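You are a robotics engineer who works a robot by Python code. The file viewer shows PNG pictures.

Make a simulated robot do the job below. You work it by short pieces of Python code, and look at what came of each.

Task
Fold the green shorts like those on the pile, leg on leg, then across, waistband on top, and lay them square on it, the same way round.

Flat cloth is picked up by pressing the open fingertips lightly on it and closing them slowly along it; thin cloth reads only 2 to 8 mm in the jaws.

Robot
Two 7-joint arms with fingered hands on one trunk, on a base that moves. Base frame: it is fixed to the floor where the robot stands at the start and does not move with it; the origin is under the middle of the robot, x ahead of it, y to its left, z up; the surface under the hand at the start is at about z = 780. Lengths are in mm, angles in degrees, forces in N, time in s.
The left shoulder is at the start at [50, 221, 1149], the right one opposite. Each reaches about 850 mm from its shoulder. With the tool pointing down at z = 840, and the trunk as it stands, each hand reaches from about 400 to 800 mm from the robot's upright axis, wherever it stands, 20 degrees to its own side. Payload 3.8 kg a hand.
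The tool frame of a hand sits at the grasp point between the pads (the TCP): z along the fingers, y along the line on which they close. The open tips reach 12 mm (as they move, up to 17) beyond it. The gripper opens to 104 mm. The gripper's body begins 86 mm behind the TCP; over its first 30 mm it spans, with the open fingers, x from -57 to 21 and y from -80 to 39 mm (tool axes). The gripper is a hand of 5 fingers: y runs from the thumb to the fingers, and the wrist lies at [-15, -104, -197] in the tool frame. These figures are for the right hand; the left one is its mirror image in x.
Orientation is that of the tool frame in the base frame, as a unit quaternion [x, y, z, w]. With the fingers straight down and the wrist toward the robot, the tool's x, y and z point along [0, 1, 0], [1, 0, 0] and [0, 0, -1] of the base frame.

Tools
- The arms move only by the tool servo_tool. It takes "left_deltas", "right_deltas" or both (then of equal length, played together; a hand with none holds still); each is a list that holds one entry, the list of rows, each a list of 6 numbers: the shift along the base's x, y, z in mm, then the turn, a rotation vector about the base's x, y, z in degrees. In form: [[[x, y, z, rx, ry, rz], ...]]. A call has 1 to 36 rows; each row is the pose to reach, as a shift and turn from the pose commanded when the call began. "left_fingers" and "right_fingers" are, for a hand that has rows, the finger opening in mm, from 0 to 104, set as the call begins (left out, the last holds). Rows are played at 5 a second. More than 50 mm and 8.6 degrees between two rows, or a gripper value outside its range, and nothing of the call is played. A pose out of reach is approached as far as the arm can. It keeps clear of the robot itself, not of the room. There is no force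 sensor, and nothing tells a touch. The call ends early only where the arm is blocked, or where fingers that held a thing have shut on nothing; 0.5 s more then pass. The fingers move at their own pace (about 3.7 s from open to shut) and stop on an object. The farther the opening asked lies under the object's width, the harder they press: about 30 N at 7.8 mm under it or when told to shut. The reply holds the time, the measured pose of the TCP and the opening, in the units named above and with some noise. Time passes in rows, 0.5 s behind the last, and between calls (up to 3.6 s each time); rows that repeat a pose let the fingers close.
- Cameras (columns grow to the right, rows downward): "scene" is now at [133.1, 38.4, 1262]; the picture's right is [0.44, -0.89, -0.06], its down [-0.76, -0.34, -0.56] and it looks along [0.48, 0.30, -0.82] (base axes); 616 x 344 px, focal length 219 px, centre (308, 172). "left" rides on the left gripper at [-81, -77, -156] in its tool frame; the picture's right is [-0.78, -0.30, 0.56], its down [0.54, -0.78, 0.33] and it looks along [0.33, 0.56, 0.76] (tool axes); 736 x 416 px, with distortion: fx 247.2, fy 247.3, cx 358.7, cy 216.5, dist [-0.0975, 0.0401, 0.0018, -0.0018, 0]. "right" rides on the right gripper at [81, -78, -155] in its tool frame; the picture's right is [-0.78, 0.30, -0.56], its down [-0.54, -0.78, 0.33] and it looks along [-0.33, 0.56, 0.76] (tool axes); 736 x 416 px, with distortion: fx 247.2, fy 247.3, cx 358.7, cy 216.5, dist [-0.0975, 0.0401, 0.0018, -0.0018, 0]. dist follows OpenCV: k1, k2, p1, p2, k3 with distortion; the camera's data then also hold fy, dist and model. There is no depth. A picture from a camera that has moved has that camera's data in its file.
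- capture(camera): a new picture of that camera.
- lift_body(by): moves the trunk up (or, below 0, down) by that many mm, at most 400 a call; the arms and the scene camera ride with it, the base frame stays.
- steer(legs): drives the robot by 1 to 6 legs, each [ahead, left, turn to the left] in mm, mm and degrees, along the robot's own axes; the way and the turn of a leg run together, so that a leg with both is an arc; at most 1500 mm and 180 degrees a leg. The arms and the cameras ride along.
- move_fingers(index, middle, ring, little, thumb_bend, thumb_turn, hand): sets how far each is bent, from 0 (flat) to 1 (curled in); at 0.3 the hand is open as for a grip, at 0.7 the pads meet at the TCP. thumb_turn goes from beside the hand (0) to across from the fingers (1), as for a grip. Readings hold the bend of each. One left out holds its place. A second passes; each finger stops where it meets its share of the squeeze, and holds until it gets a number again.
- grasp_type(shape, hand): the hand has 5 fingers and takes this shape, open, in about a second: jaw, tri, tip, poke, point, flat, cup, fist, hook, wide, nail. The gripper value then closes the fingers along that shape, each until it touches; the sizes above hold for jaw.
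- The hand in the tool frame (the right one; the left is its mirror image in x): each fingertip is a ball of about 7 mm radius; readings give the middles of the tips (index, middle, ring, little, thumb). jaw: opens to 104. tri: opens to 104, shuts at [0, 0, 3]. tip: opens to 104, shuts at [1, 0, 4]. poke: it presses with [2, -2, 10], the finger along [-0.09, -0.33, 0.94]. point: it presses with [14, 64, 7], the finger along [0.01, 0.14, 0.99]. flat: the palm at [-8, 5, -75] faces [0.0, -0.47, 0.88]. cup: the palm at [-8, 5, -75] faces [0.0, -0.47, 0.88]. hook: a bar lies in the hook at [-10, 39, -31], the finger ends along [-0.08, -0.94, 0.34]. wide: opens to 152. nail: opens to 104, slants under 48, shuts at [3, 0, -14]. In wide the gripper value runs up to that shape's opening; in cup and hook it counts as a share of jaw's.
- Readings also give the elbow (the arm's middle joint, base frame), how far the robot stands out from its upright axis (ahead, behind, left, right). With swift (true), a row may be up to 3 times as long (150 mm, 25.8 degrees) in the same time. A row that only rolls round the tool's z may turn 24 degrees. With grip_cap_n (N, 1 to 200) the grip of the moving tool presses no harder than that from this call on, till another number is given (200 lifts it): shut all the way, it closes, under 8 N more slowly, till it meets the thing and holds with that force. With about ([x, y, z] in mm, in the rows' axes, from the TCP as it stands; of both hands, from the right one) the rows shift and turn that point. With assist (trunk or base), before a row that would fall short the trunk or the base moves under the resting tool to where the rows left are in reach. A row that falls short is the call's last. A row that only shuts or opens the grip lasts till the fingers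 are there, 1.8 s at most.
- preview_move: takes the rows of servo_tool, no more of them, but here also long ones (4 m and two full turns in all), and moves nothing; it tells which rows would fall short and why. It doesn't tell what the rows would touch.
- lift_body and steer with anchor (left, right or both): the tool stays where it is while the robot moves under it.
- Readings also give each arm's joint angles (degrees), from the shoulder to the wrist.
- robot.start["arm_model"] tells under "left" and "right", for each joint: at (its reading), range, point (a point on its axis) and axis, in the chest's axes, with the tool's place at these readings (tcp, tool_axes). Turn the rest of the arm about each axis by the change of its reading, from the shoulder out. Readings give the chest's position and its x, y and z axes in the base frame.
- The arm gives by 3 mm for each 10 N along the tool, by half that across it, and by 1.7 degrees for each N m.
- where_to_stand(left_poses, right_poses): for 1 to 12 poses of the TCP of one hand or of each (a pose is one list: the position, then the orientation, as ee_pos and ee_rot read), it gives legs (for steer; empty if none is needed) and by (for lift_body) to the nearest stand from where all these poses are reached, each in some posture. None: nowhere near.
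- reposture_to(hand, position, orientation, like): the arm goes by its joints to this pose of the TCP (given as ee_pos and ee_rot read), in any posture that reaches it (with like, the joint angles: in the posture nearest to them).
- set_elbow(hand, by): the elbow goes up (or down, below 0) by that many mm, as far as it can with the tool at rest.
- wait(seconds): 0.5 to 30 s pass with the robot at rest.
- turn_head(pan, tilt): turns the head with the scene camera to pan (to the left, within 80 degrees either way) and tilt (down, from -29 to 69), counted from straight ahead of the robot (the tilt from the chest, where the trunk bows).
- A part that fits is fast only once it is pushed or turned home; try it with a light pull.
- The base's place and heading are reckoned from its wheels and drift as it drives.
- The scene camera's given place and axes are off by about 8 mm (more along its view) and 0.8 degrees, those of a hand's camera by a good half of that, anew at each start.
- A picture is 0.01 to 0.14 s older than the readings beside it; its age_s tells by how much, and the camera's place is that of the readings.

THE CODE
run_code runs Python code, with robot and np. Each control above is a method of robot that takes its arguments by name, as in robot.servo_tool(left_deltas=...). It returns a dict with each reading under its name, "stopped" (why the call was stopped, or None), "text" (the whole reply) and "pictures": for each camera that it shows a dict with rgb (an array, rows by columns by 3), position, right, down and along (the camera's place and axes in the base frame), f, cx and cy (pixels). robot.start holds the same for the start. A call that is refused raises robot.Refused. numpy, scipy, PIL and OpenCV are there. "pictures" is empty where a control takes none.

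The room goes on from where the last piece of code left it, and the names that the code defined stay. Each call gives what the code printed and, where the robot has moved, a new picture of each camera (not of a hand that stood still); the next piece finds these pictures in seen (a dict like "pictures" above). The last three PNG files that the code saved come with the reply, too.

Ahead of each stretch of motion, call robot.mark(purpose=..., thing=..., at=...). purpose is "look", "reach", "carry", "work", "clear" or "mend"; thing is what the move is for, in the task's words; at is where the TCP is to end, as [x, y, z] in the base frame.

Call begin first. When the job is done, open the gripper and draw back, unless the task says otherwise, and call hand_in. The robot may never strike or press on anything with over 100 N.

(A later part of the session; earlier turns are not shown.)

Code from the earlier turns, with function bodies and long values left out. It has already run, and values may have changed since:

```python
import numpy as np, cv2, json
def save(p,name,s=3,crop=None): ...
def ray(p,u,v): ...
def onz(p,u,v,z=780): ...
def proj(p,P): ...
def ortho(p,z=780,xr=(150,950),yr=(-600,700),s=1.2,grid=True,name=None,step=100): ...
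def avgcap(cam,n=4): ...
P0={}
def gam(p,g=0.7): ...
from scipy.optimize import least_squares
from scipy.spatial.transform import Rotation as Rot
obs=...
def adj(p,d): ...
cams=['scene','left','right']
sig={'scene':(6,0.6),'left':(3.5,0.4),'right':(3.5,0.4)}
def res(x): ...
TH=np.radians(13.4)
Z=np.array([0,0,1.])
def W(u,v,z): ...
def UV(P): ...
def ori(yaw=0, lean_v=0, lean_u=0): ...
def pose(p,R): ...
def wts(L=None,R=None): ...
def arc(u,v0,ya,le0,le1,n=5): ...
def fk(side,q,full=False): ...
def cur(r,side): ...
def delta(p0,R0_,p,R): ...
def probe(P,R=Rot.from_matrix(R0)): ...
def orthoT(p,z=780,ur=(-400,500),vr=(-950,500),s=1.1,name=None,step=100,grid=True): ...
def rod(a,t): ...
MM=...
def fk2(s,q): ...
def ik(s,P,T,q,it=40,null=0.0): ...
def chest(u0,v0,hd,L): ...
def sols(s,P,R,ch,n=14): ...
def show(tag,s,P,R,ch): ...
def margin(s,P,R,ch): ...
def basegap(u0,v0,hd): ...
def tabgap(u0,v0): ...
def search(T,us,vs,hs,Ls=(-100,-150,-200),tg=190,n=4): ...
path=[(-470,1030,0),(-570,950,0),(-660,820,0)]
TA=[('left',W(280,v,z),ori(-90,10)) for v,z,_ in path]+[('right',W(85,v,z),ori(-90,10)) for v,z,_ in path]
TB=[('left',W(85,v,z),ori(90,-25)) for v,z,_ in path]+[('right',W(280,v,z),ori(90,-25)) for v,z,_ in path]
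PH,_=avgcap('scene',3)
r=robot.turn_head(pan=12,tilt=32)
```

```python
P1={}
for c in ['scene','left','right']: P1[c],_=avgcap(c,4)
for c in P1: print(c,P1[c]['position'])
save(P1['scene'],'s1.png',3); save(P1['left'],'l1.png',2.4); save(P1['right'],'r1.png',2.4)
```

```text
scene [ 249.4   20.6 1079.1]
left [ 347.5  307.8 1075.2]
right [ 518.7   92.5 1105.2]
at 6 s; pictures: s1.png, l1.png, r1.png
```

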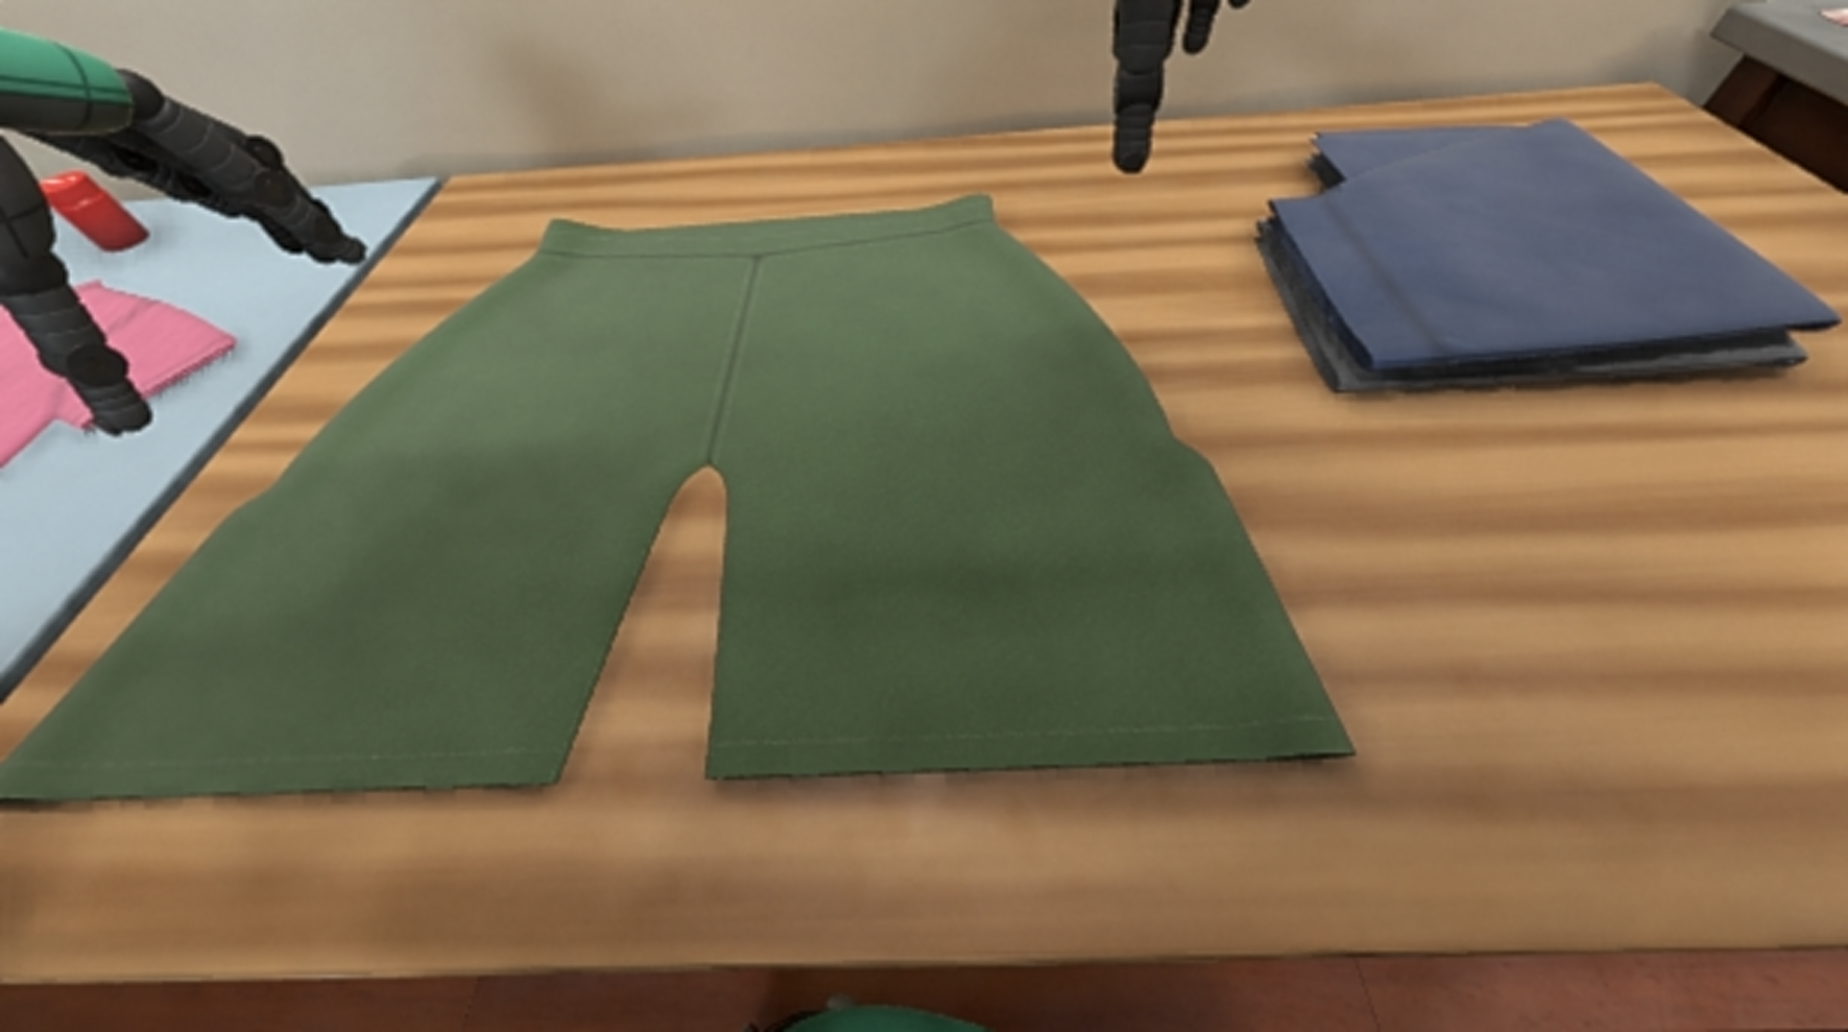

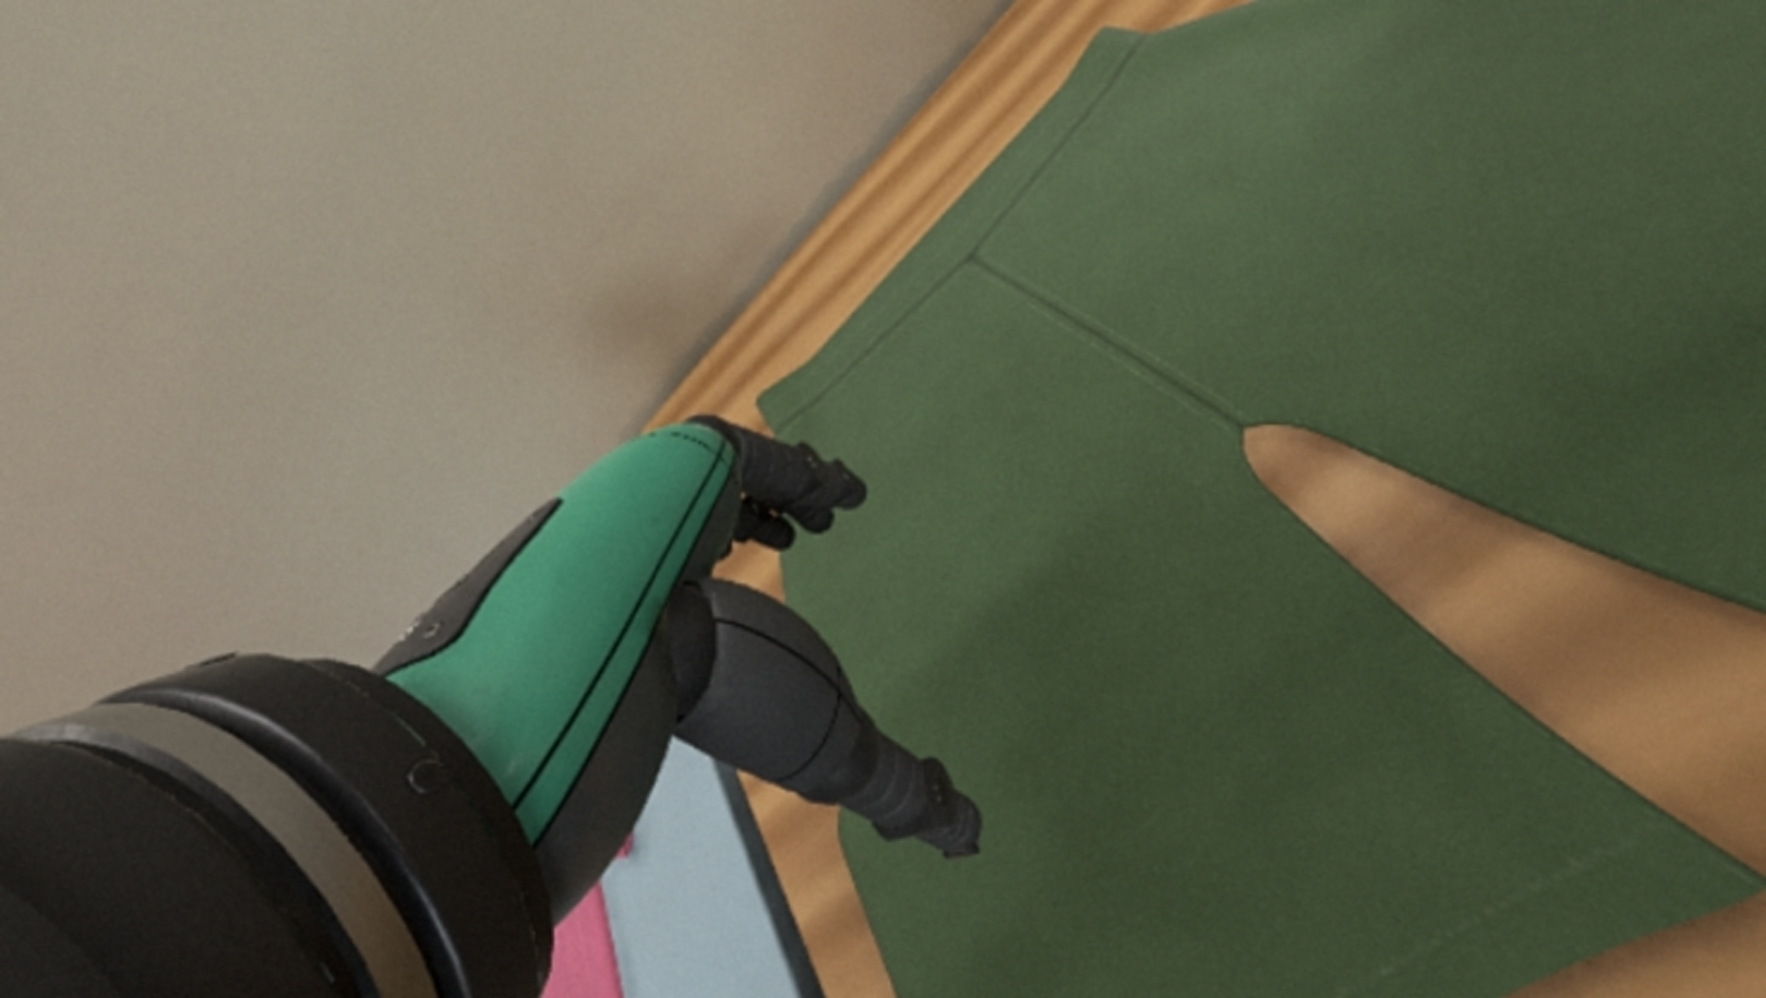

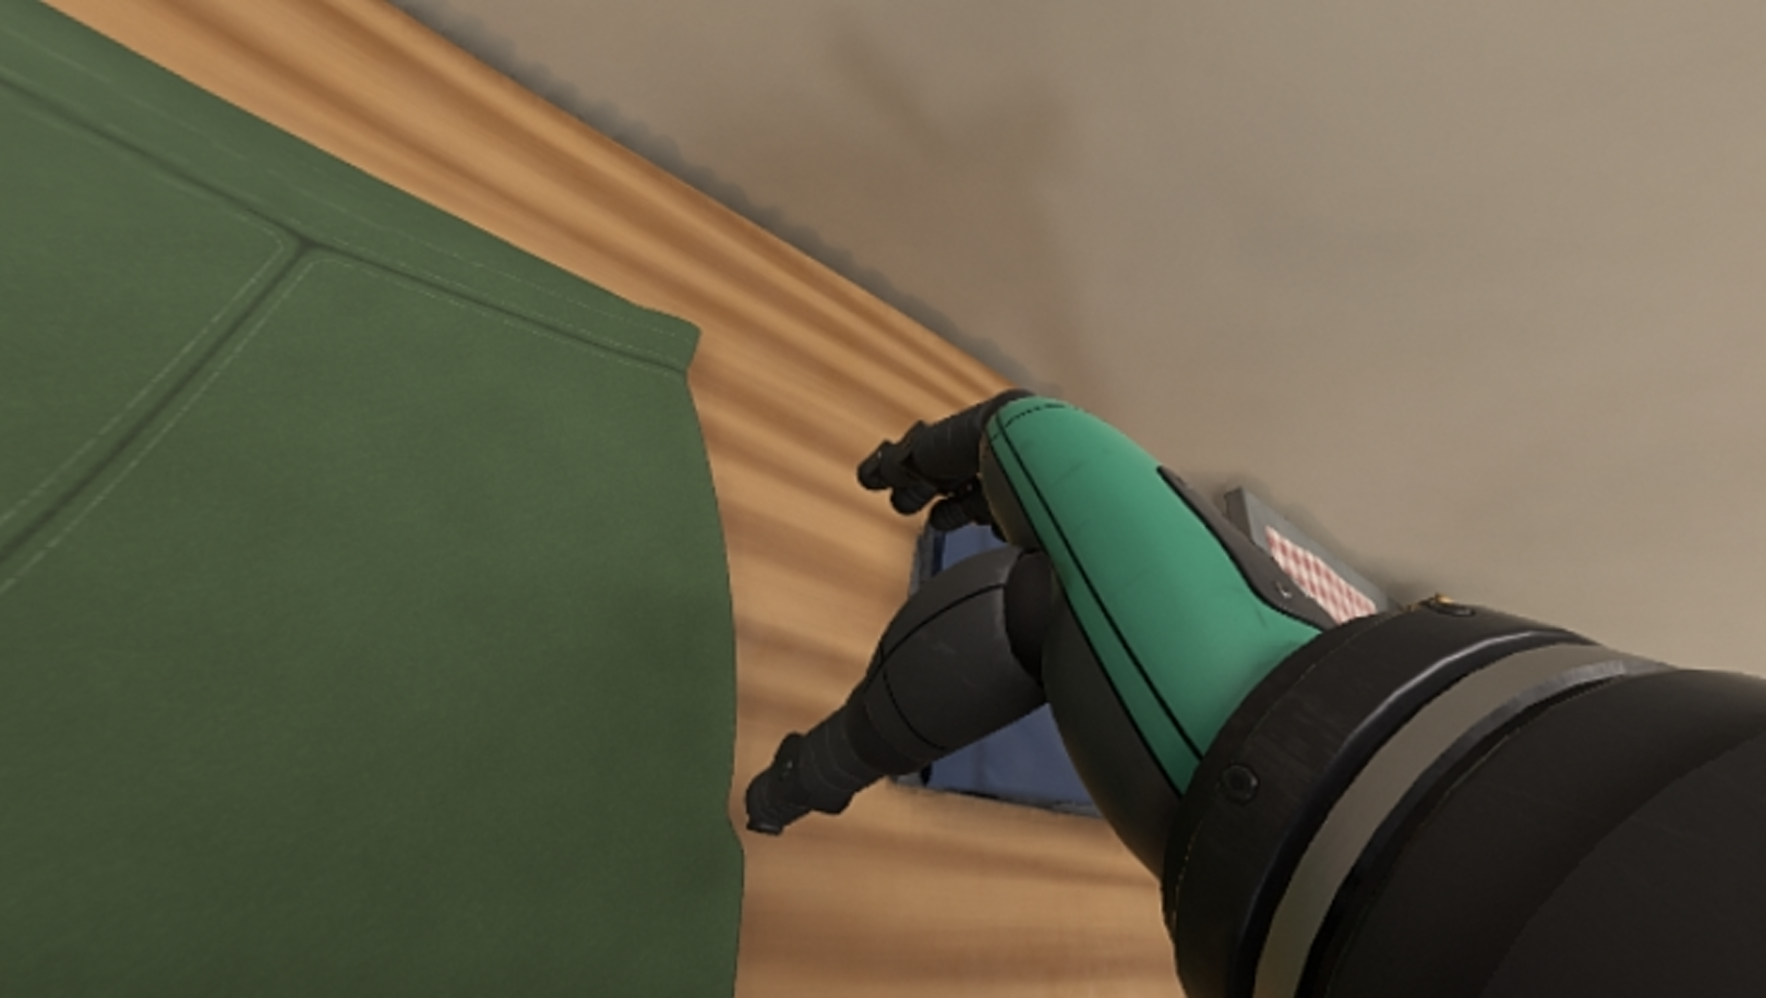

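```python
def adjc(p,d):
    # offsets in the camera's own axes
    q=dict(p); B=np.stack([p['right'],p['down'],p['along']],1); R=B@Rot.from_rotvec(np.radians(d[3:6])).as_matrix()
    q['position']=np.array(p['position'])+B@d[:3]; q['right'],q['down'],q['along']=R.T; return q
views=[('left',P0['left'],2.4,obs['left'][1]),
('right',P0['right'],2.4,dict(obs['right'][1],bWf=(841,566),bFn=(1036,803),gFn=(1017,814))),
('scene',P0['scene'],3,dict(obs['scene'][1],bWf=(1394,336),bFn=(1812,531),bFf=(1683,307),bHf=(1459,277),bWn=(1425,490),gWn=(1394,499),gFn=(1778,553))),
('scene',PH,3,{'RWt':(239,496),'RWb':(258,517),'C':(70,927),'ROH':(711,719),'RN':(527,610),'bWf':(502,408),'bFn':(808,370),'bFf':(659,283),'bHf':(511,337),'bWn':(620,499),'gWn':(614,517),'gFn':(809,390)}),
('scene',P1['scene'],3,{'RWt':(990,195),'RWb':(994,221),'T':(757,256),'C':(709,464),'LIH':(556,783),'RIH':(706,778),'ROH':(1354,753),'LWt':(553,219),'LWb':(539,252),'RN':(1174,435),'LN':(270,489),'bWf':(1269,200),'bFn':(1841,321),'bFf':(1564,119),'bHf':(1315,132),'bWn':(1372,361),'gWn':(1336,391),'gFn':(1807,358)}),
('left',P1['left'],2.4,{'RWt':(1104,27),'RWb':(1146,33),'T':(972,257),'C':(1244,428),'LWt':(758,399),'LIH':(1770,884)}),
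('right',P1['right'],2.4,{'RWt':(701,328),'RWb':(687,374),'T':(305,243),'RN':(730,818)})]
nm=sorted({n for v in views for n in v[3]}); flat=['T','C','LIH','RIH','ROH','LOH','RN','LN']
def res2(x):
    r=[];z=x[0];pts=x[19:].reshape(-1,3)
    for i,c in enumerate(cams):
        d=x[1+6*i:7+6*i]; r+=list(d[:3]/sig[c][0])+list(d[3:]/sig[c][1])
    for c,p,s,o in views:
        i=cams.index(c); q=adjc(p,x[1+6*i:7+6*i])
        for n,uv in o.items(): r+=list((proj(q,pts[nm.index(n)])-((np.array(uv)+.5)/s-.5))/0.7)
    r+=[(pts[nm.index(n)][2]-z)/1.5 for n in flat]
    return np.array(r)
def init(n):
    for c,p,s,o in views:
        if n in o: return onz(p,*(np.array(o[n])/s),785)
x0=np.r_[782,np.zeros(18),np.concatenate([init(n) for n in nm])]
sol=least_squares(res2,x0,loss='soft_l1'); x=sol.x; cov=np.linalg.inv(sol.jac.T@sol.jac)
print('z',x[0],np.sqrt(cov[0,0]),'cost',sol.cost,len(sol.fun))
CAL={c:x[1+6*i:7+6*i] for i,c in enumerate(cams)}
for c in cams: print(c,np.round(CAL[c],2).tolist())
G3={n:x[19:].reshape(-1,3)[i] for i,n in enumerate(nm)}
for n in nm: print(n,UV(G3[n]),G3[n][2].round(1))
```

```text
z 780.8402654874685 3.1995816521259273 cost 24.896959639073927 176
scene [-3.01, 1.7, 2.23, -0.36, -0.33, -1.08]
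left [-0.5, 1.21, -1.46, 0.52, 0.16, 0.5]
right [2.95, 1.69, 2.19, -1.09, -0.13, 0.09]
C [-3.  -0.7] 780.2
LIH [-190.5   35.7] 780.5
LN [ -1.5 283.9] 781.1
LOH [-186.6  317.5] 780.8
LWb [250.5 192.7] 783.5
LWt [278.3 182.6] 796.8
RIH [-191.4  -32.9] 780.6
RN [  -2.1 -284.2] 780.2
ROH [-191.9 -313.1] 781.3
RWb [ 245.3 -197. ] 784.2
RWt [ 283.2 -196. ] 785.4
T [221.   -1.9] 782.2
bFf [ 304.5 -673.3] 800.0
bFn [  34.2 -668.8] 803.2
bHf [ 331.2 -484.7] 793.1
bWf [ 215.9 -404.8] 799.2
bWn [  23.5 -401.1] 803.1
gFn [  22.3 -656.7] 786.8
gWn [  28.8 -392.4] 777.3
at 6 s; pictures: none, as the robot has not moved
```

```python
def chest(u0,v0,hd,L):
    pit=np.radians(8-L*0.0893); Rz=Rot.from_rotvec(Z*(TH+np.radians(hd))).as_matrix()
    return W(u0,v0,0)+Rz@np.array([-27+286.5*np.sin(pit),0,870+L+286.5*np.cos(pit)]),Rz@Rot.from_rotvec([0,pit,0]).as_matrix()
from scipy.spatial.transform import Slerp
def segd(a,b,c,d):
    t=np.linspace(0,1,15)[:,None]; A=a+(b-a)*t; B=c+(d-c)*t
    return np.linalg.norm(A[:,None]-B[None],axis=2).min()
def swivel_to(s,q,P,T,ch,zt):
    # null-space walk until the elbow is at height zt
    cp,Ch=ch
    for k in range(80):
        p,t,pts,axs=fk2(s,q); z=(Ch@pts[3]+cp)[2]
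        if abs(z-zt)<4: break
        J=np.vstack([np.cross(axs,p-pts).T,200*axs.T]); n=np.linalg.svd(J)[2][-1]
        dz=(Ch@fk2(s,q+n)[2][3]+cp)[2]-z
        if abs(dz)<0.05: break
        q2,e,_=ik(s,P,T,q+n*np.clip((zt-z)/dz,-3,3))
        if e>2: break
        q=q2
    return q
def simpath(keys,q,n=8,verbose=True):
    # keys: list of (tag,stand,{side:(P,R)},{side:elbow z})
    q={s:np.array(v,float) for s,v in q.items()}
    for a,b in zip([keys[0]]+keys[:-1],keys):
        worst={s:0 for s in q}; md=1e9; mz={s:1e9 for s in q}
        for t in np.linspace(0,1,n+1)[1:]:
            ch=chest(*(np.array(a[1])*(1-t)+np.array(b[1])*t)); cp,Ch=ch; A={}
            for s in q:
                P=a[2][s][0]*(1-t)+b[2][s][0]*t; R=Slerp([0,1],Rot.concatenate([a[2][s][1],b[2][s][1]]))(t)
                q[s],e,pts=ik(s,Ch.T@(P-cp),Ch.T@R.as_matrix(),q[s]); worst[s]=max(worst[s],e)
                if t==1 and len(b)>3 and s in b[3]:
                    q[s]=swivel_to(s,q[s],Ch.T@(P-cp),Ch.T@R.as_matrix(),ch,b[3][s]); pts=fk2(s,q[s])[2]
                w=pts@Ch.T+cp; A[s]=[w[1],w[3],w[5],P+R.apply([0,0,-70]),]; mz[s]=min(mz[s],w[3][2])
            md=min(md,min(segd(A['left'][i],A['left'][i+1],A['right'][j],A['right'][j+1]) for i in range(3) for j in range(3)))
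        if verbose:
            print(b[0],'arm gap',round(md))
            for s in q: print('   ',s,'err',round(worst[s]),q[s].round(),'elbow',UV(A[s][1]).round(),round(A[s][1][2]),'min',round(mz[s]))
    return q
def stand(r):
    x,y,h=r['robot x, y, heading']; u,v=UV([x,y]); return (u,v,h-np.degrees(TH),-226-r['trunk travel left (down, up)'][0])
def Q(r): return {s:r[s+'_joint angles'] for s in ['left','right']}
st0=stand(r); print(st0)
now={s:cur(r,s) for s in ['left','right']}
def ride(H,sa,sb):
    Rr_=Rot.from_rotvec(Z*np.radians(sb[2]-sa[2])); return {s:(W(sb[0],sb[1],0)+Rr_.apply(P-W(sa[0],sa[1],0)),Rr_*R) for s,(P,R) in H.items()}
sA=(-540,10,-25,-150); sB=(-540,230,-25,-150)
K=[('now',st0,now,{'left':960}),('standA',sA,ride(now,st0,sA)),
('hover',sA,{'left':(W(250,-170,860),ori(-62)),'right':(W(-163,-281,860),ori(62))}),
('down',sA,{'left':(W(240,-150,792),ori(-62)),'right':(W(-152,-258,792),ori(62))}),
('up',sA,{'left':(W(236,-105,885),ori(-62,10)),'right':(W(-148,-115,1005),ori(62,15))}),
('ride',sB,{'left':(W(236,115,885),ori(-62,10)),'right':(W(-148,105,1005),ori(62,15))}),
('lay',sB,{'left':(W(240,150,812),ori(-62,40)),'right':(W(-152,256,812),ori(62,40))})]
q=simpath(K,Q(r))
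```

```text
(np.float64(-523.6580339400587), np.float64(-114.35660667417706), np.float64(-13.6), -150.0)
now arm gap 414
    left err 0 [-49.  72. 103. 131.  92. -84.  24.] elbow [-354.  367.] 957 min 847
    right err 0 [ 124.   20.  -76.   93. -113.   96. -112.] elbow [-214. -494.] 1040 min 1040
standA arm gap 412
    left err 0 [-49.  72. 103. 131.  92. -84.  24.] elbow [-278.  448.] 957 min 957
    right err 0 [ 124.   20.  -76.   93. -113.   96. -112.] elbow [-312. -423.] 1040 min 1040
hover arm gap 336
    left err 35 [-63. 144.  93.  59.  99. -57. -12.] elbow [-52. 189.] 999 min 973
    right err 160 [  56.   61.  -14.  132.  -95.   78. -169.] elbow [-538. -512.] 865 min 865
down arm gap 404
    left err 75 [-63. 144.  82.  60. 106. -49. -17.] elbow [-51. 189.] 993 min 993
    right err 176 [ -63.  123.   87.  135. -101.   56. -169.] elbow [-461. -524.] 989 min 969
up arm gap 306
    left err 10 [-60. 137.  92.  60. 112. -58. -22.] elbow [-58. 224.] 1008 min 994
    right err 329 [ 109.    8.  -41.  102.  -90.  112. -169.] elbow [-273. -381.] 980 min 865
ride arm gap 306
    left err 0 [-60. 137.  92.  60. 112. -58. -22.] elbow [-58. 444.] 1008 min 1008
    right err 54 [ 104.    6.  -36.  102.  -94.  112. -169.] elbow [-269. -154.] 959 min 956
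lay arm gap 144
    left err 26 [-63. 122.  74.  72. 161. -33. -57.] elbow [-82. 517.] 982 min 982
    right err 17 [ 119.  -19.  -85.   92. -100.   97. -163.] elbow [-239.  -18.] 1010 min 979
at 6 s; pictures: none, as the robot has not moved
```

```python
sA=(-540,0,-25,-150); sB=(-540,235,-25,-150)
HOV={'left':(W(250,-170,885),ori(-62)),'right':(W(-163,-281,885),ori(62))}
chA=chest(*sA); ch0=chest(*st0)
print(ch0[0],r['chest position'])
def solve(s,P,R,ch,q0,zt=None):
    cp,Ch=ch; q,e,pts=ik(s,Ch.T@(P-cp),Ch.T@R.as_matrix(),q0,100)
    if zt: q=swivel_to(s,q,Ch.T@(P-cp),Ch.T@R.as_matrix(),ch,zt)
    return q,e
qL,e1=solve('left',*HOV['left'],chA,[110,10,-70,50,90,-80,0],1000)
qR,e2=solve('right',*HOV['right'],chA,[90,35,-70,110,60,-90,0],990)
print(qL,e1,qR,e2)
def jpath(s,qa,qb,ch,n=10):
    cp,Ch=ch
    for t in np.linspace(0,1,n+1):
        p,T,pts,_=fk2(s,np.array(qa)*(1-t)+np.array(qb)*t); P=Ch@p+cp; el=Ch@pts[3]+cp
        print('  ',round(t,1),'tcp',UV(P).round(),round(P[2]),'elbow',UV(el).round(),round(el[2]))
jpath('left',Q(r)['left'],qL,ch0); print(); jpath('right',Q(r)['right'],qR,ch0)
K=[('hover',sA,HOV),
('down',sA,{'left':(W(240,-150,792),ori(-62)),'right':(W(-152,-258,792),ori(62))}),
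('up',sA,{'left':(W(236,-112,880),ori(-62,10)),'right':(W(-148,-120,1005),ori(62,15))}),
('ride',sB,{'left':(W(236,123,880),ori(-62,10)),'right':(W(-148,115,1005),ori(62,15))}),
('lay',sB,{'left':(W(240,150,812),ori(-62,40)),'right':(W(-152,256,812),ori(62,40))})]
q=simpath(K,{'left':qL,'right':qR})
```

```text
[ 75.2   0.3 986.8] [76.6, -0.0, 985.1]
[114.7  20.1 -66.9  34.5  86.6 -72.2 -24.8] 0.04133175896715853 [113.1  59.2 -72.7 117.7 116.3 -72.9 -27.1] 0.04025915509944847
   0.0 tcp [-19. 165.] 923 elbow [-263.  321.] 849
   0.1 tcp [ 20. 146.] 909 elbow [-239.  303.] 836
   0.2 tcp [ 58. 116.] 894 elbow [-213.  282.] 828
   0.3 tcp [94. 77.] 882 elbow [-185.  259.] 828
   0.4 tcp [126.  31.] 871 elbow [-157.  234.] 834
   0.5 tcp [153. -18.] 862 elbow [-130.  207.] 849
   0.6 tcp [177. -64.] 855 elbow [-107.  180.] 869
   0.7 tcp [ 199. -102.] 850 elbow [-88. 153.] 896
   0.8 tcp [ 223. -127.] 850 elbow [-75. 127.] 928
   0.9 tcp [ 251. -135.] 859 elbow [-68. 103.] 963
   1.0 tcp [ 284. -125.] 885 elbow [-68.  80.] 1000

   0.0 tcp [  60. -244.] 954 elbow [-215. -495.] 1042
   0.1 tcp [  17. -162.] 953 elbow [-224. -513.] 1035
   0.2 tcp [ -28. -101.] 1004 elbow [-234. -529.] 1029
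   0.3 tcp [-46. -80.] 1090 elbow [-245. -545.] 1023
   0.4 tcp [ -22. -104.] 1171 elbow [-257. -560.] 1017
   0.5 tcp [  33. -161.] 1211 elbow [-271. -574.] 1011
   0.6 tcp [  92. -229.] 1189 elbow [-285. -587.] 1005
   0.7 tcp [ 121. -284.] 1111 elbow [-300. -598.] 1000
   0.8 tcp [  98. -313.] 1009 elbow [-317. -609.] 995
   0.9 tcp [  18. -318.] 923 elbow [-334. -619.] 990
   1.0 tcp [ -99. -315.] 885 elbow [-351. -627.] 986
hover arm gap 386
    left err 0 [115.  20. -67.  34.  87. -72. -25.] elbow [-55. 100.] 1001 min 1001
    right err 0 [113.  59. -73. 118. 116. -73. -27.] elbow [-472. -536.] 986 min 986
down arm gap 390
    left err 0 [103.  31. -68.  52.  85. -64. -20.] elbow [-51. 153.] 945 min 945
    right err 0 [105.  58. -80. 121. 105. -62. -27.] elbow [-463. -534.] 957 min 957
up arm gap 304
    left err 0 [105.  40. -61.  61.  93. -67. -20.] elbow [-54. 205.] 960 min 947
    right err 0 [136.  22. -72. 103. 113. -86.  -0.] elbow [-335. -430.] 1098 min 969
ride arm gap 304
    left err 0 [105.  40. -61.  61.  93. -67. -20.] elbow [-54. 440.] 960 min 960
    right err 0 [136.  22. -72. 103. 113. -86.  -0.] elbow [-335. -195.] 1098 min 1098
lay arm gap 146
    left err 0 [ 76.  48. -41.  66. 122. -48. -46.] elbow [-91. 496.] 869 min 869
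    right err 0 [137. -18. -94.  93.  97. -82.  17.] elbow [-259.   -9.] 1086 min 1086
at 6 s; pictures: none, as the robot has not moved
```

```python
for yaw in [45,62]:
  for zt in [900,960,1040,1120,1200]:
    q_,e=solve('right',W(-155,-265,792),ori(yaw),chA,qR,zt); print(yaw,zt,q_.round(),round(e))
for P,yaw,zt in [(W(120,20,900),-35,1000),(W(140,0,900),-40,1030),(W(160,-20,900),-40,1030)]:
    q_,e=solve('left',P,ori(yaw),ch0,[110,55,-55,90,85,-80,0],zt); print(q_,e); jpath('left',Q(r)['left'],q_,ch0,8)
```

```text
45 900 [ 83.  57. -56. 128.  87. -69.  -5.] 0
45 960 [105.  62. -80. 128.  94. -58.  -5.] 0
45 1040 [ 138.   60. -115.  128.  104.  -44.   -8.] 0
45 1120 [ 162.   48. -142.  128.  124.  -29.  -20.] 0
45 1200 [ 164.   47. -144.  128.  127.  -27.  -22.] 0
62 900 [ 85.  54. -58. 121.  98. -73. -26.] 0
62 960 [105.  59. -80. 121. 106. -62. -29.] 0
62 1040 [ 136.   57. -114.  121.  121.  -49.  -36.] 0
62 1120 [ 159.   45. -141.  121.  145.  -36.  -53.] 0
62 1200 [ 162.   43. -144.  121.  150.  -35.  -57.] 0
[121.4  72.1 -81.  105.7  89.6 -70.9  13.9] 0.004983065355653598
   0.0 tcp [-19. 165.] 923 elbow [-263.  321.] 849
   0.1 tcp [  6. 120.] 927 elbow [-236.  315.] 861
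   0.2 tcp [24. 78.] 931 elbow [-213.  309.] 878
   0.4 tcp [39. 44.] 931 elbow [-196.  305.] 898
   0.5 tcp [52. 18.] 929 elbow [-184.  302.] 919
   0.6 tcp [66.  2.] 924 elbow [-177.  301.] 941
   0.8 tcp [82. -3.] 917 elbow [-176.  301.] 962
   0.9 tcp [100.   3.] 908 elbow [-178.  304.] 981
   1.0 tcp [120.  20.] 900 elbow [-185.  308.] 998
[135.6  66.6 -99.2  99.2  97.2 -64.6   7.2] 0.001238021652903714
   0.0 tcp [-19. 165.] 923 elbow [-263.  321.] 849
   0.1 tcp [  8. 110.] 926 elbow [-231.  312.] 860
   0.2 tcp [27. 59.] 929 elbow [-204.  303.] 877
   0.4 tcp [41. 16.] 929 elbow [-182.  295.] 899
   0.5 tcp [ 54. -17.] 926 elbow [-167.  289.] 925
   0.6 tcp [ 69. -36.] 920 elbow [-159.  286.] 952
   0.8 tcp [ 88. -40.] 912 elbow [-157.  285.] 979
   0.9 tcp [112. -28.] 904 elbow [-162.  287.] 1004
   1.0 tcp [140.  -0.] 900 elbow [-172.  292.] 1027
[131.9  61.3 -96.1  93.9  96.2 -64.5   7.3] 0.0010212487603010346
   0.0 tcp [-19. 165.] 923 elbow [-263.  321.] 849
   0.1 tcp [ 10. 112.] 923 elbow [-231.  310.] 857
   0.2 tcp [32. 60.] 925 elbow [-203.  299.] 871
   0.4 tcp [48. 14.] 925 elbow [-179.  289.] 890
   0.5 tcp [ 63. -23.] 922 elbow [-161.  281.] 915
   0.6 tcp [ 79. -48.] 916 elbow [-149.  275.] 942
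   0.8 tcp [101. -57.] 908 elbow [-143.  271.] 971
   0.9 tcp [128. -48.] 902 elbow [-144.  270.] 1000
   1.0 tcp [160. -20.] 900 elbow [-151.  272.] 1028
at 6 s; pictures: none, as the robot has not moved
```

```python
def brief(r):
    print('t',r['t'],'stopped',r['stopped'],'stand',np.round(stand(r),1))
    for s in ['left','right']:
        P,R=cur(r,s); el=np.array(r[s+'_elbow'])
        print(' ',s,'tcp',UV(P),P[2],'w',r[s+'_grip_width'],'elbow',UV(el).round(),el[2],'q',np.round(r[s+'_joint angles']))
def ppose(P,R): return dict(position=[float(a) for a in P],orientation=[float(a) for a in R.as_quat()])
robot.mark(purpose='reach',thing='waistband corner of the green shorts',at=W(250,-170,795).tolist())
r=robot.set_elbow(hand='left',by=50); brief(r)
Pw=W(160,-20,900); qw,e=solve('left',Pw,ori(-40),ch0,[132,61,-96,94,96,-65,7],1030)
jpath('left',Q(r)['left'],qw,ch0,10)
```

```text
t 7.0 stopped None stand [-523.7 -114.4  -13.6 -150. ]
  left tcp [-18.6 166. ] 920.0 w 103.8 elbow [-310.  352.] 896.9 q [ -1.  70.  63. 131.  83. -98.  23.]
  right tcp [  61.7 -242.2] 950.5 w 103.8 elbow [-213. -495.] 1039.9 q [ 124.   21.  -75.   93. -113.   96. -112.]
   0.0 tcp [-18. 165.] 921 elbow [-309.  353.] 898
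   0.1 tcp [  2. 136.] 912 elbow [-288.  345.] 887
   0.2 tcp [ 22. 104.] 906 elbow [-264.  335.] 881
   0.3 tcp [39. 68.] 903 elbow [-239.  325.] 881
   0.4 tcp [54. 32.] 901 elbow [-215.  314.] 888
   0.5 tcp [67. -0.] 900 elbow [-192.  303.] 900
   0.6 tcp [ 80. -27.] 898 elbow [-173.  293.] 919
   0.7 tcp [ 94. -45.] 896 elbow [-159.  285.] 942
   0.8 tcp [112. -52.] 894 elbow [-150.  278.] 969
   0.9 tcp [134. -44.] 895 elbow [-147.  274.] 998
   1.0 tcp [160. -20.] 900 elbow [-151.  272.] 1028
at 7 s; pictures: scene
```

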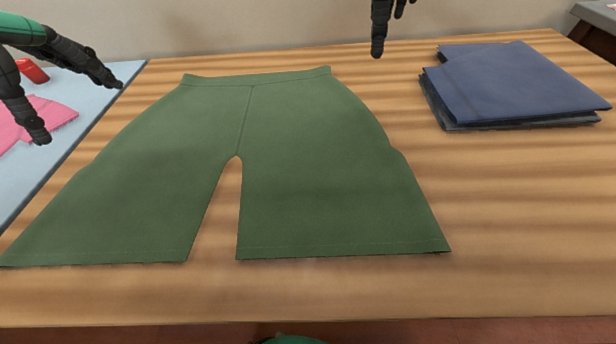

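```python
st0=stand(r)
Hb=ride(HOV,sA,st0)
robot.mark(purpose='reach',thing='right hem corner of the green shorts',at=W(-163,-281,795).tolist())
try:
    r=robot.reposture_to(hand='right',**ppose(Hb['right'][0]+[0,0,20],Hb['right'][1]),like=[float(a) for a in qR]); brief(r)
    robot.mark(purpose='reach',thing='waistband corner of the green shorts',at=W(250,-170,795).tolist())
    r=robot.reposture_to(hand='left',**ppose(Pw,ori(-40)),like=[float(a) for a in qw]); brief(r)
except robot.Refused as e: print('refused',e)
```

```text
t 12.2 stopped None stand [-523.7 -114.4  -13.6 -150. ]
  left tcp [-18.6 166.2] 919.8 w 103.8 elbow [-310.  352.] 895.9 q [ -1.  70.  63. 131.  83. -98.  23.]
  right tcp [ -98.8 -315.8] 904.9 w 103.8 elbow [-344. -624.] 985.1 q [112.  58. -68. 116. 117. -76. -26.]
t 16.9 stopped None stand [-523.6 -114.4  -13.6 -150. ]
  left tcp [160.8 -20.4] 899.4 w 103.8 elbow [-149.  272.] 1017.3 q [128.  61. -91.  94.  95. -66.   7.]
  right tcp [ -97.7 -315.7] 904.8 w 103.8 elbow [-343. -625.] 984.1 q [113.  58. -68. 116. 117. -77. -25.]
at 17 s; pictures: scene, right, left
```

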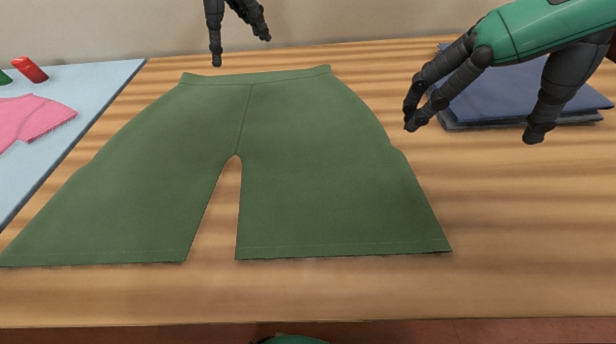

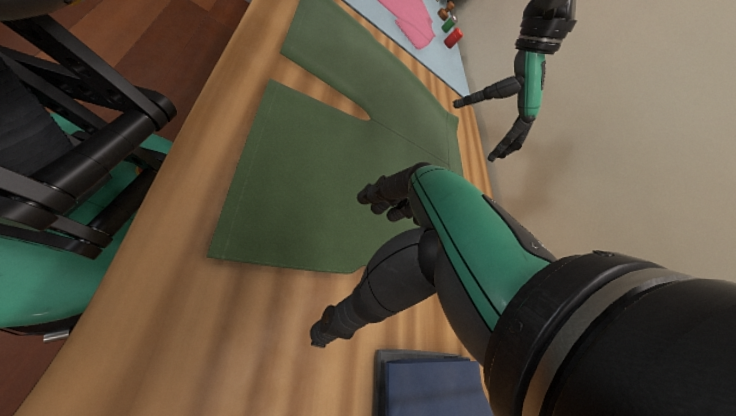

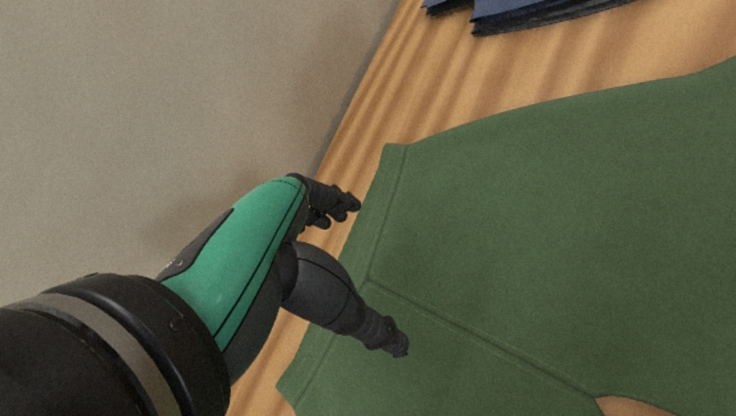

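```python
P2={}
for c in ['scene','left','right']: P2[c],_=avgcap(c,4)
save(gam(P2['right'],0.7),'r2.png',2.4); save(P2['left'],'l2.png',2.4)
print(P2['right']['position'],r['stands out'])
for uv in [(175,112),(100,255),(155,128),(40,335)]:
    print(uv,[onz(adjc(P2['right'],CAL['right']),*uv,z).round() for z in (250,400,500,600,700)])
```

```text
[ 374.2 -169.8 1060. ] [720.0, 320.0, 530.0, 530.0]
(175, 112) [array([ 20., 355., 250.]), array([ 86., 258., 400.]), array([130., 193., 500.]), array([175., 128., 600.]), array([219.,  64., 700.])]
(100, 255) [array([ 135., -109.,  250.]), array([ 180., -120.,  400.]), array([ 210., -127.,  500.]), array([ 240., -135.,  600.]), array([ 270., -142.,  700.])]
(155, 128) [array([ 16., 268., 250.]), array([ 83., 187., 400.]), array([128., 133., 500.]), array([172.,  79., 600.]), array([217.,  25., 700.])]
(40, 335) [array([ 160., -274.,  250.]), array([ 201., -255.,  400.]), array([ 228., -242.,  500.]), array([ 254., -229.,  600.]), array([ 281., -216.,  700.])]
at 17 s; pictures: r2.png, l2.png
```

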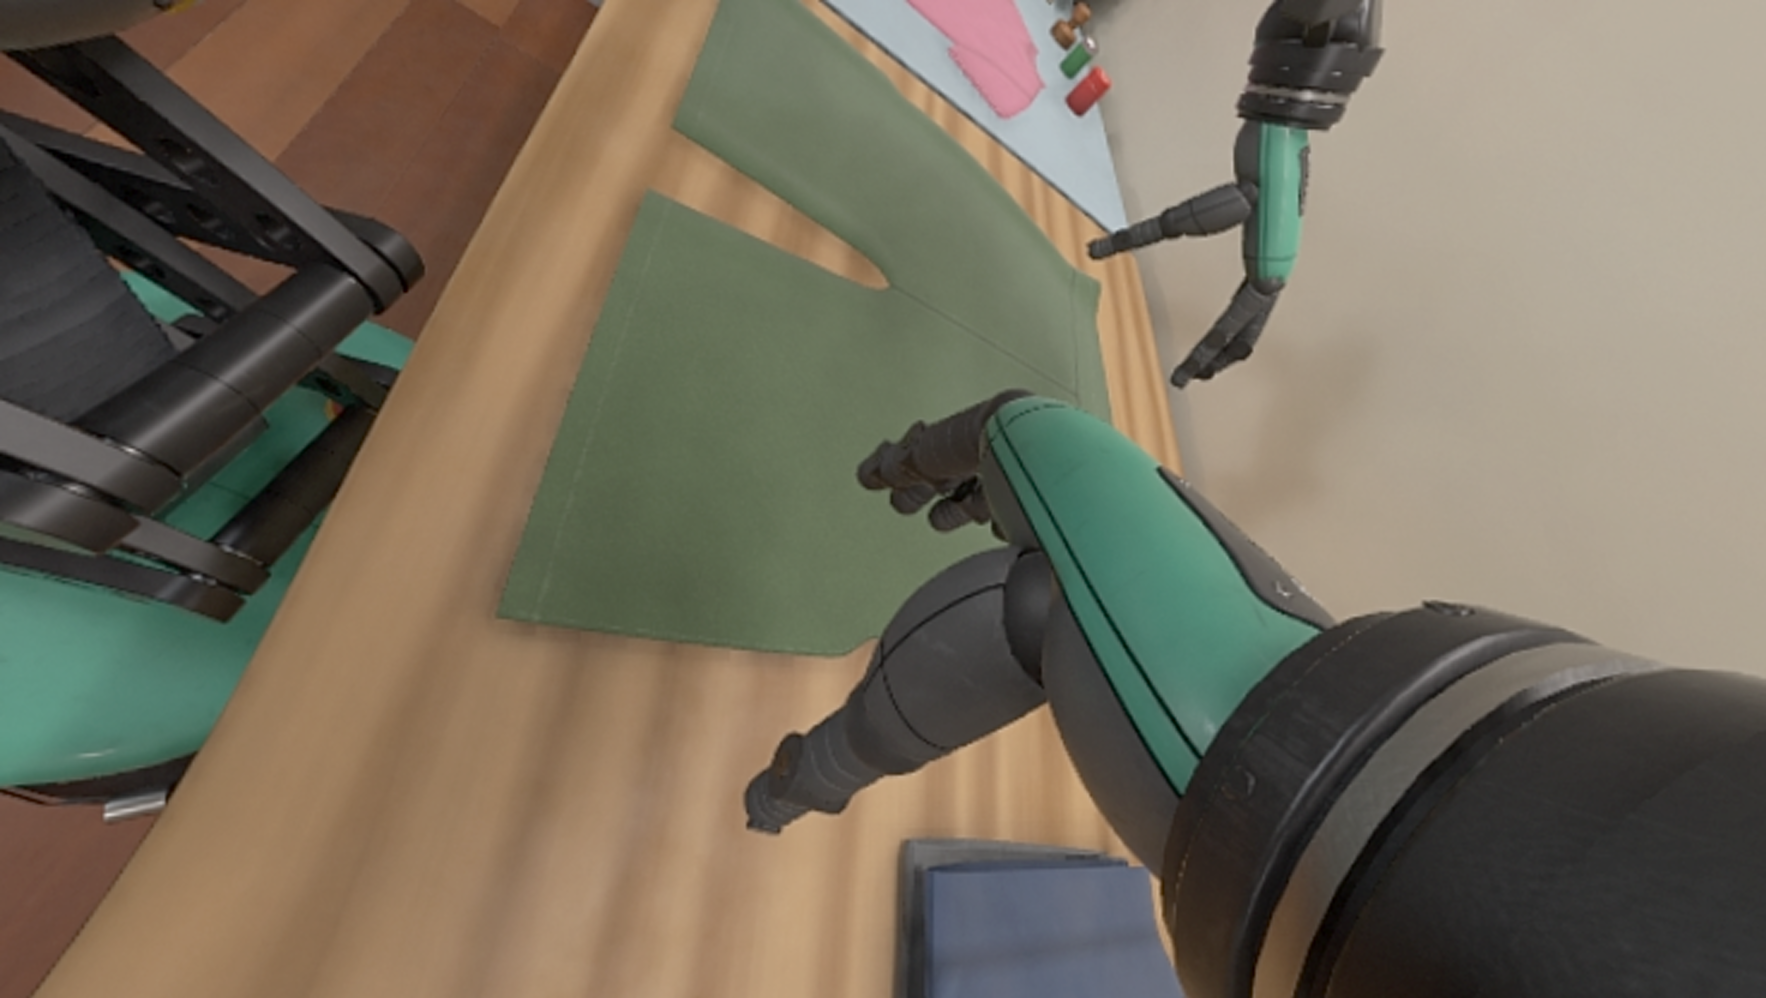

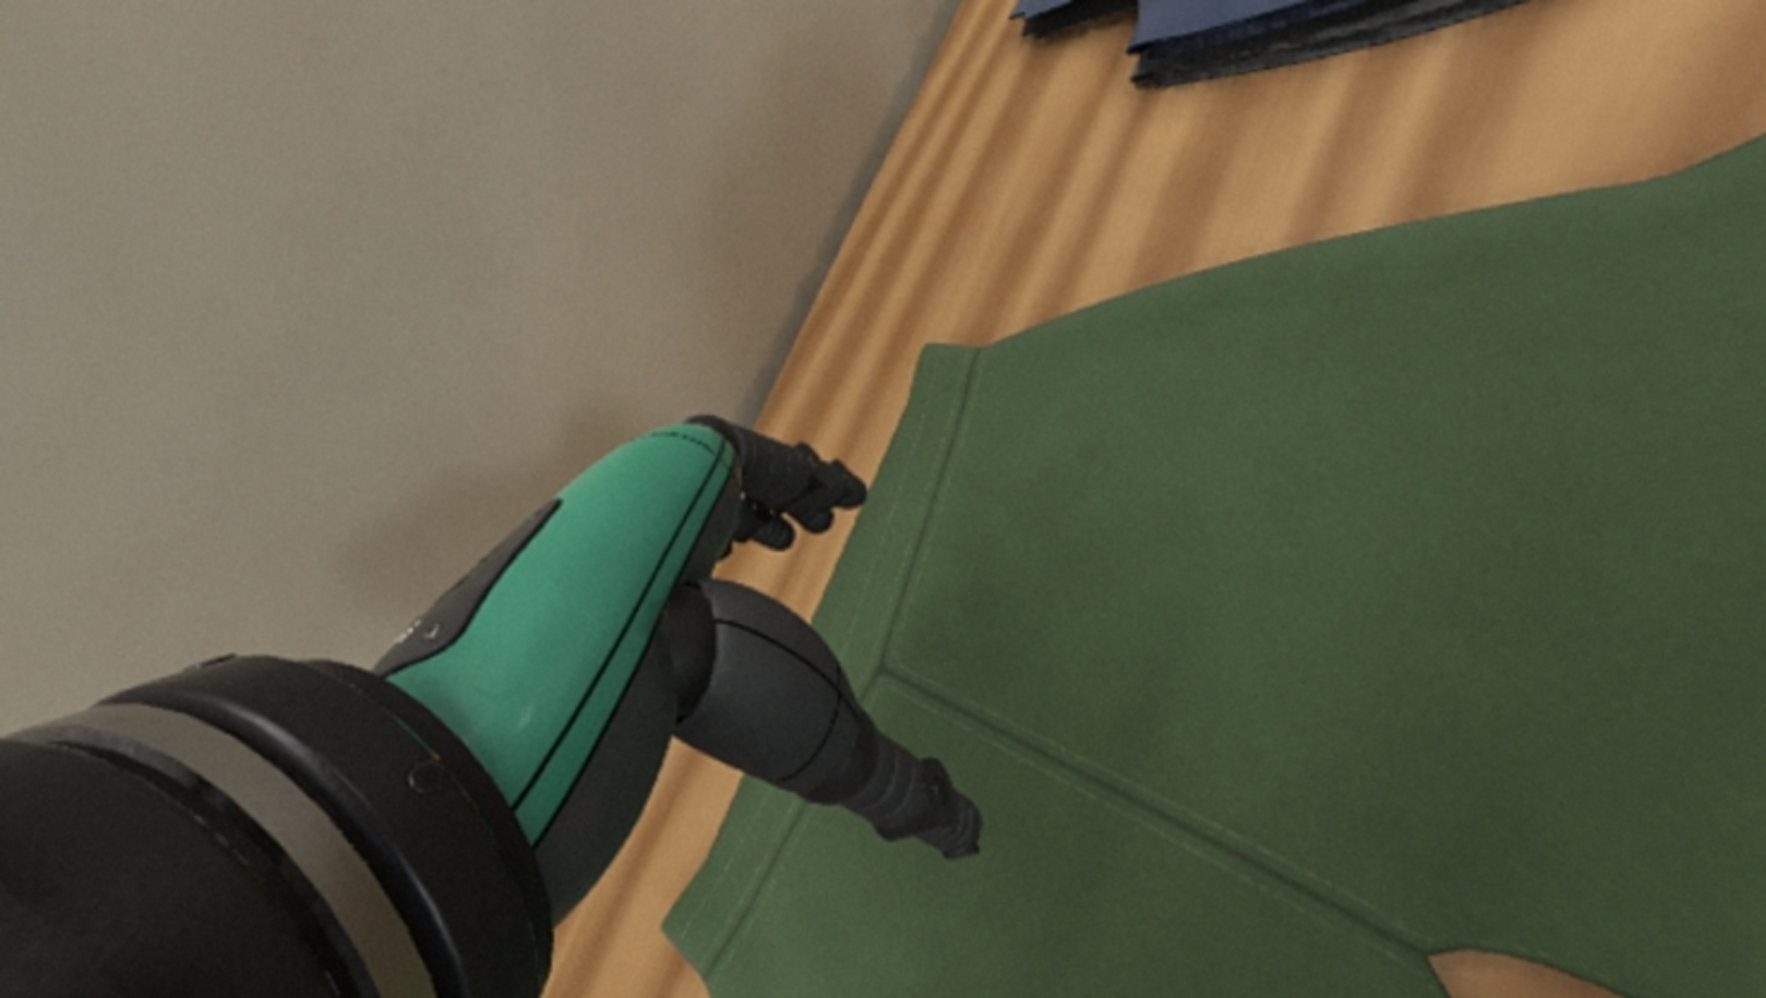

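```python
views+= [('right',P2['right'],2.4,{'ROH':(497,616),'RIH':(651,188),'LIH':(673,127),'C':(889,287),'T':(1078,397),'gWn':(905,841),'bWn':(929,869),'bWf':(1143,868)}),
('left',P2['left'],2.4,{'RWt':(925,344),'RWb':(984,347),'T':(882,668),'C':(1428,954),'LWt':(663,927),'bWf':(1136,37)})]
sol=least_squares(res2,x,loss='soft_l1'); x=sol.x; cov=np.linalg.inv(sol.jac.T@sol.jac)
print('z',x[0],np.sqrt(cov[0,0]),'cost',sol.cost,len(sol.fun))
CAL={c:x[1+6*i:7+6*i] for i,c in enumerate(cams)}
for c in cams: print(c,np.round(CAL[c],2).tolist())
G3={n:x[19:].reshape(-1,3)[i] for i,n in enumerate(nm)}
for n in nm: print(n,UV(G3[n]),G3[n][2].round(1))
def leg(sa,sb):
    d=np.array([sb[0]-sa[0],sb[1]-sa[1]]); th=np.radians(sb[2]-sa[2]); h=np.radians(sa[2])+th/2
    k=1/np.sinc(th/2/np.pi)
    return [float(k*(d@[np.cos(h),np.sin(h)])),float(k*(d@[-np.sin(h),np.cos(h)])),float(np.degrees(th))]
robot.mark(purpose='reach',thing='right side corners of the green shorts',at=W(250,-170,795).tolist())
print(leg(stand(r),sA))
r=robot.steer(legs=[leg(stand(r),sA)]); brief(r)
```

```text
z 780.4054801992372 2.857698089246065 cost 46.084521890998865 204
scene [-1.88, 0.8, 2.09, -0.36, -0.3, -1.02]
left [0.28, -0.41, -0.79, 0.44, 0.07, 0.36]
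right [4.45, 4.14, -0.27, -0.61, 0.12, 0.25]
C [-1.  -1.3] 779.1
LIH [-189.1   34.2] 780.1
LN [  0.7 284. ] 780.7
LOH [-184.7  317.3] 780.4
LWb [252.4 192.1] 783.2
LWt [280.2 182.7] 797.0
RIH [-189.7  -34.2] 780.3
RN [   0.5 -286.5] 778.5
ROH [-191.8 -313.6] 782.5
RWb [ 249.2 -198.8] 782.1
RWt [ 289.3 -198. ] 782.5
T [224.   -1.9] 781.8
bFf [ 304.8 -675.4] 800.3
bFn [  35.9 -672.6] 802.3
bHf [ 332.6 -487.1] 793.0
bWf [ 213.7 -406.2] 801.8
bWn [  22.8 -402.2] 803.9
gFn [  23.9 -660.5] 785.8
gWn [  24.8 -391.2] 781.5
[-53.40759022118262, 102.68763976084543, -11.4]
t 18.7 stopped None stand [-539.2   -2.4  -24.2 -150. ]
  left tcp [148.4 -36.9] 900.0 w 103.8 elbow [-99. 308.] 1016.9 q [128.  61. -91.  94.  95. -66.   7.]
  right tcp [-161.8 -276.8] 905.2 w 103.8 elbow [-461. -534.] 984.0 q [113.  58. -68. 116. 117. -77. -25.]
at 19 s; pictures: scene, right, left
```

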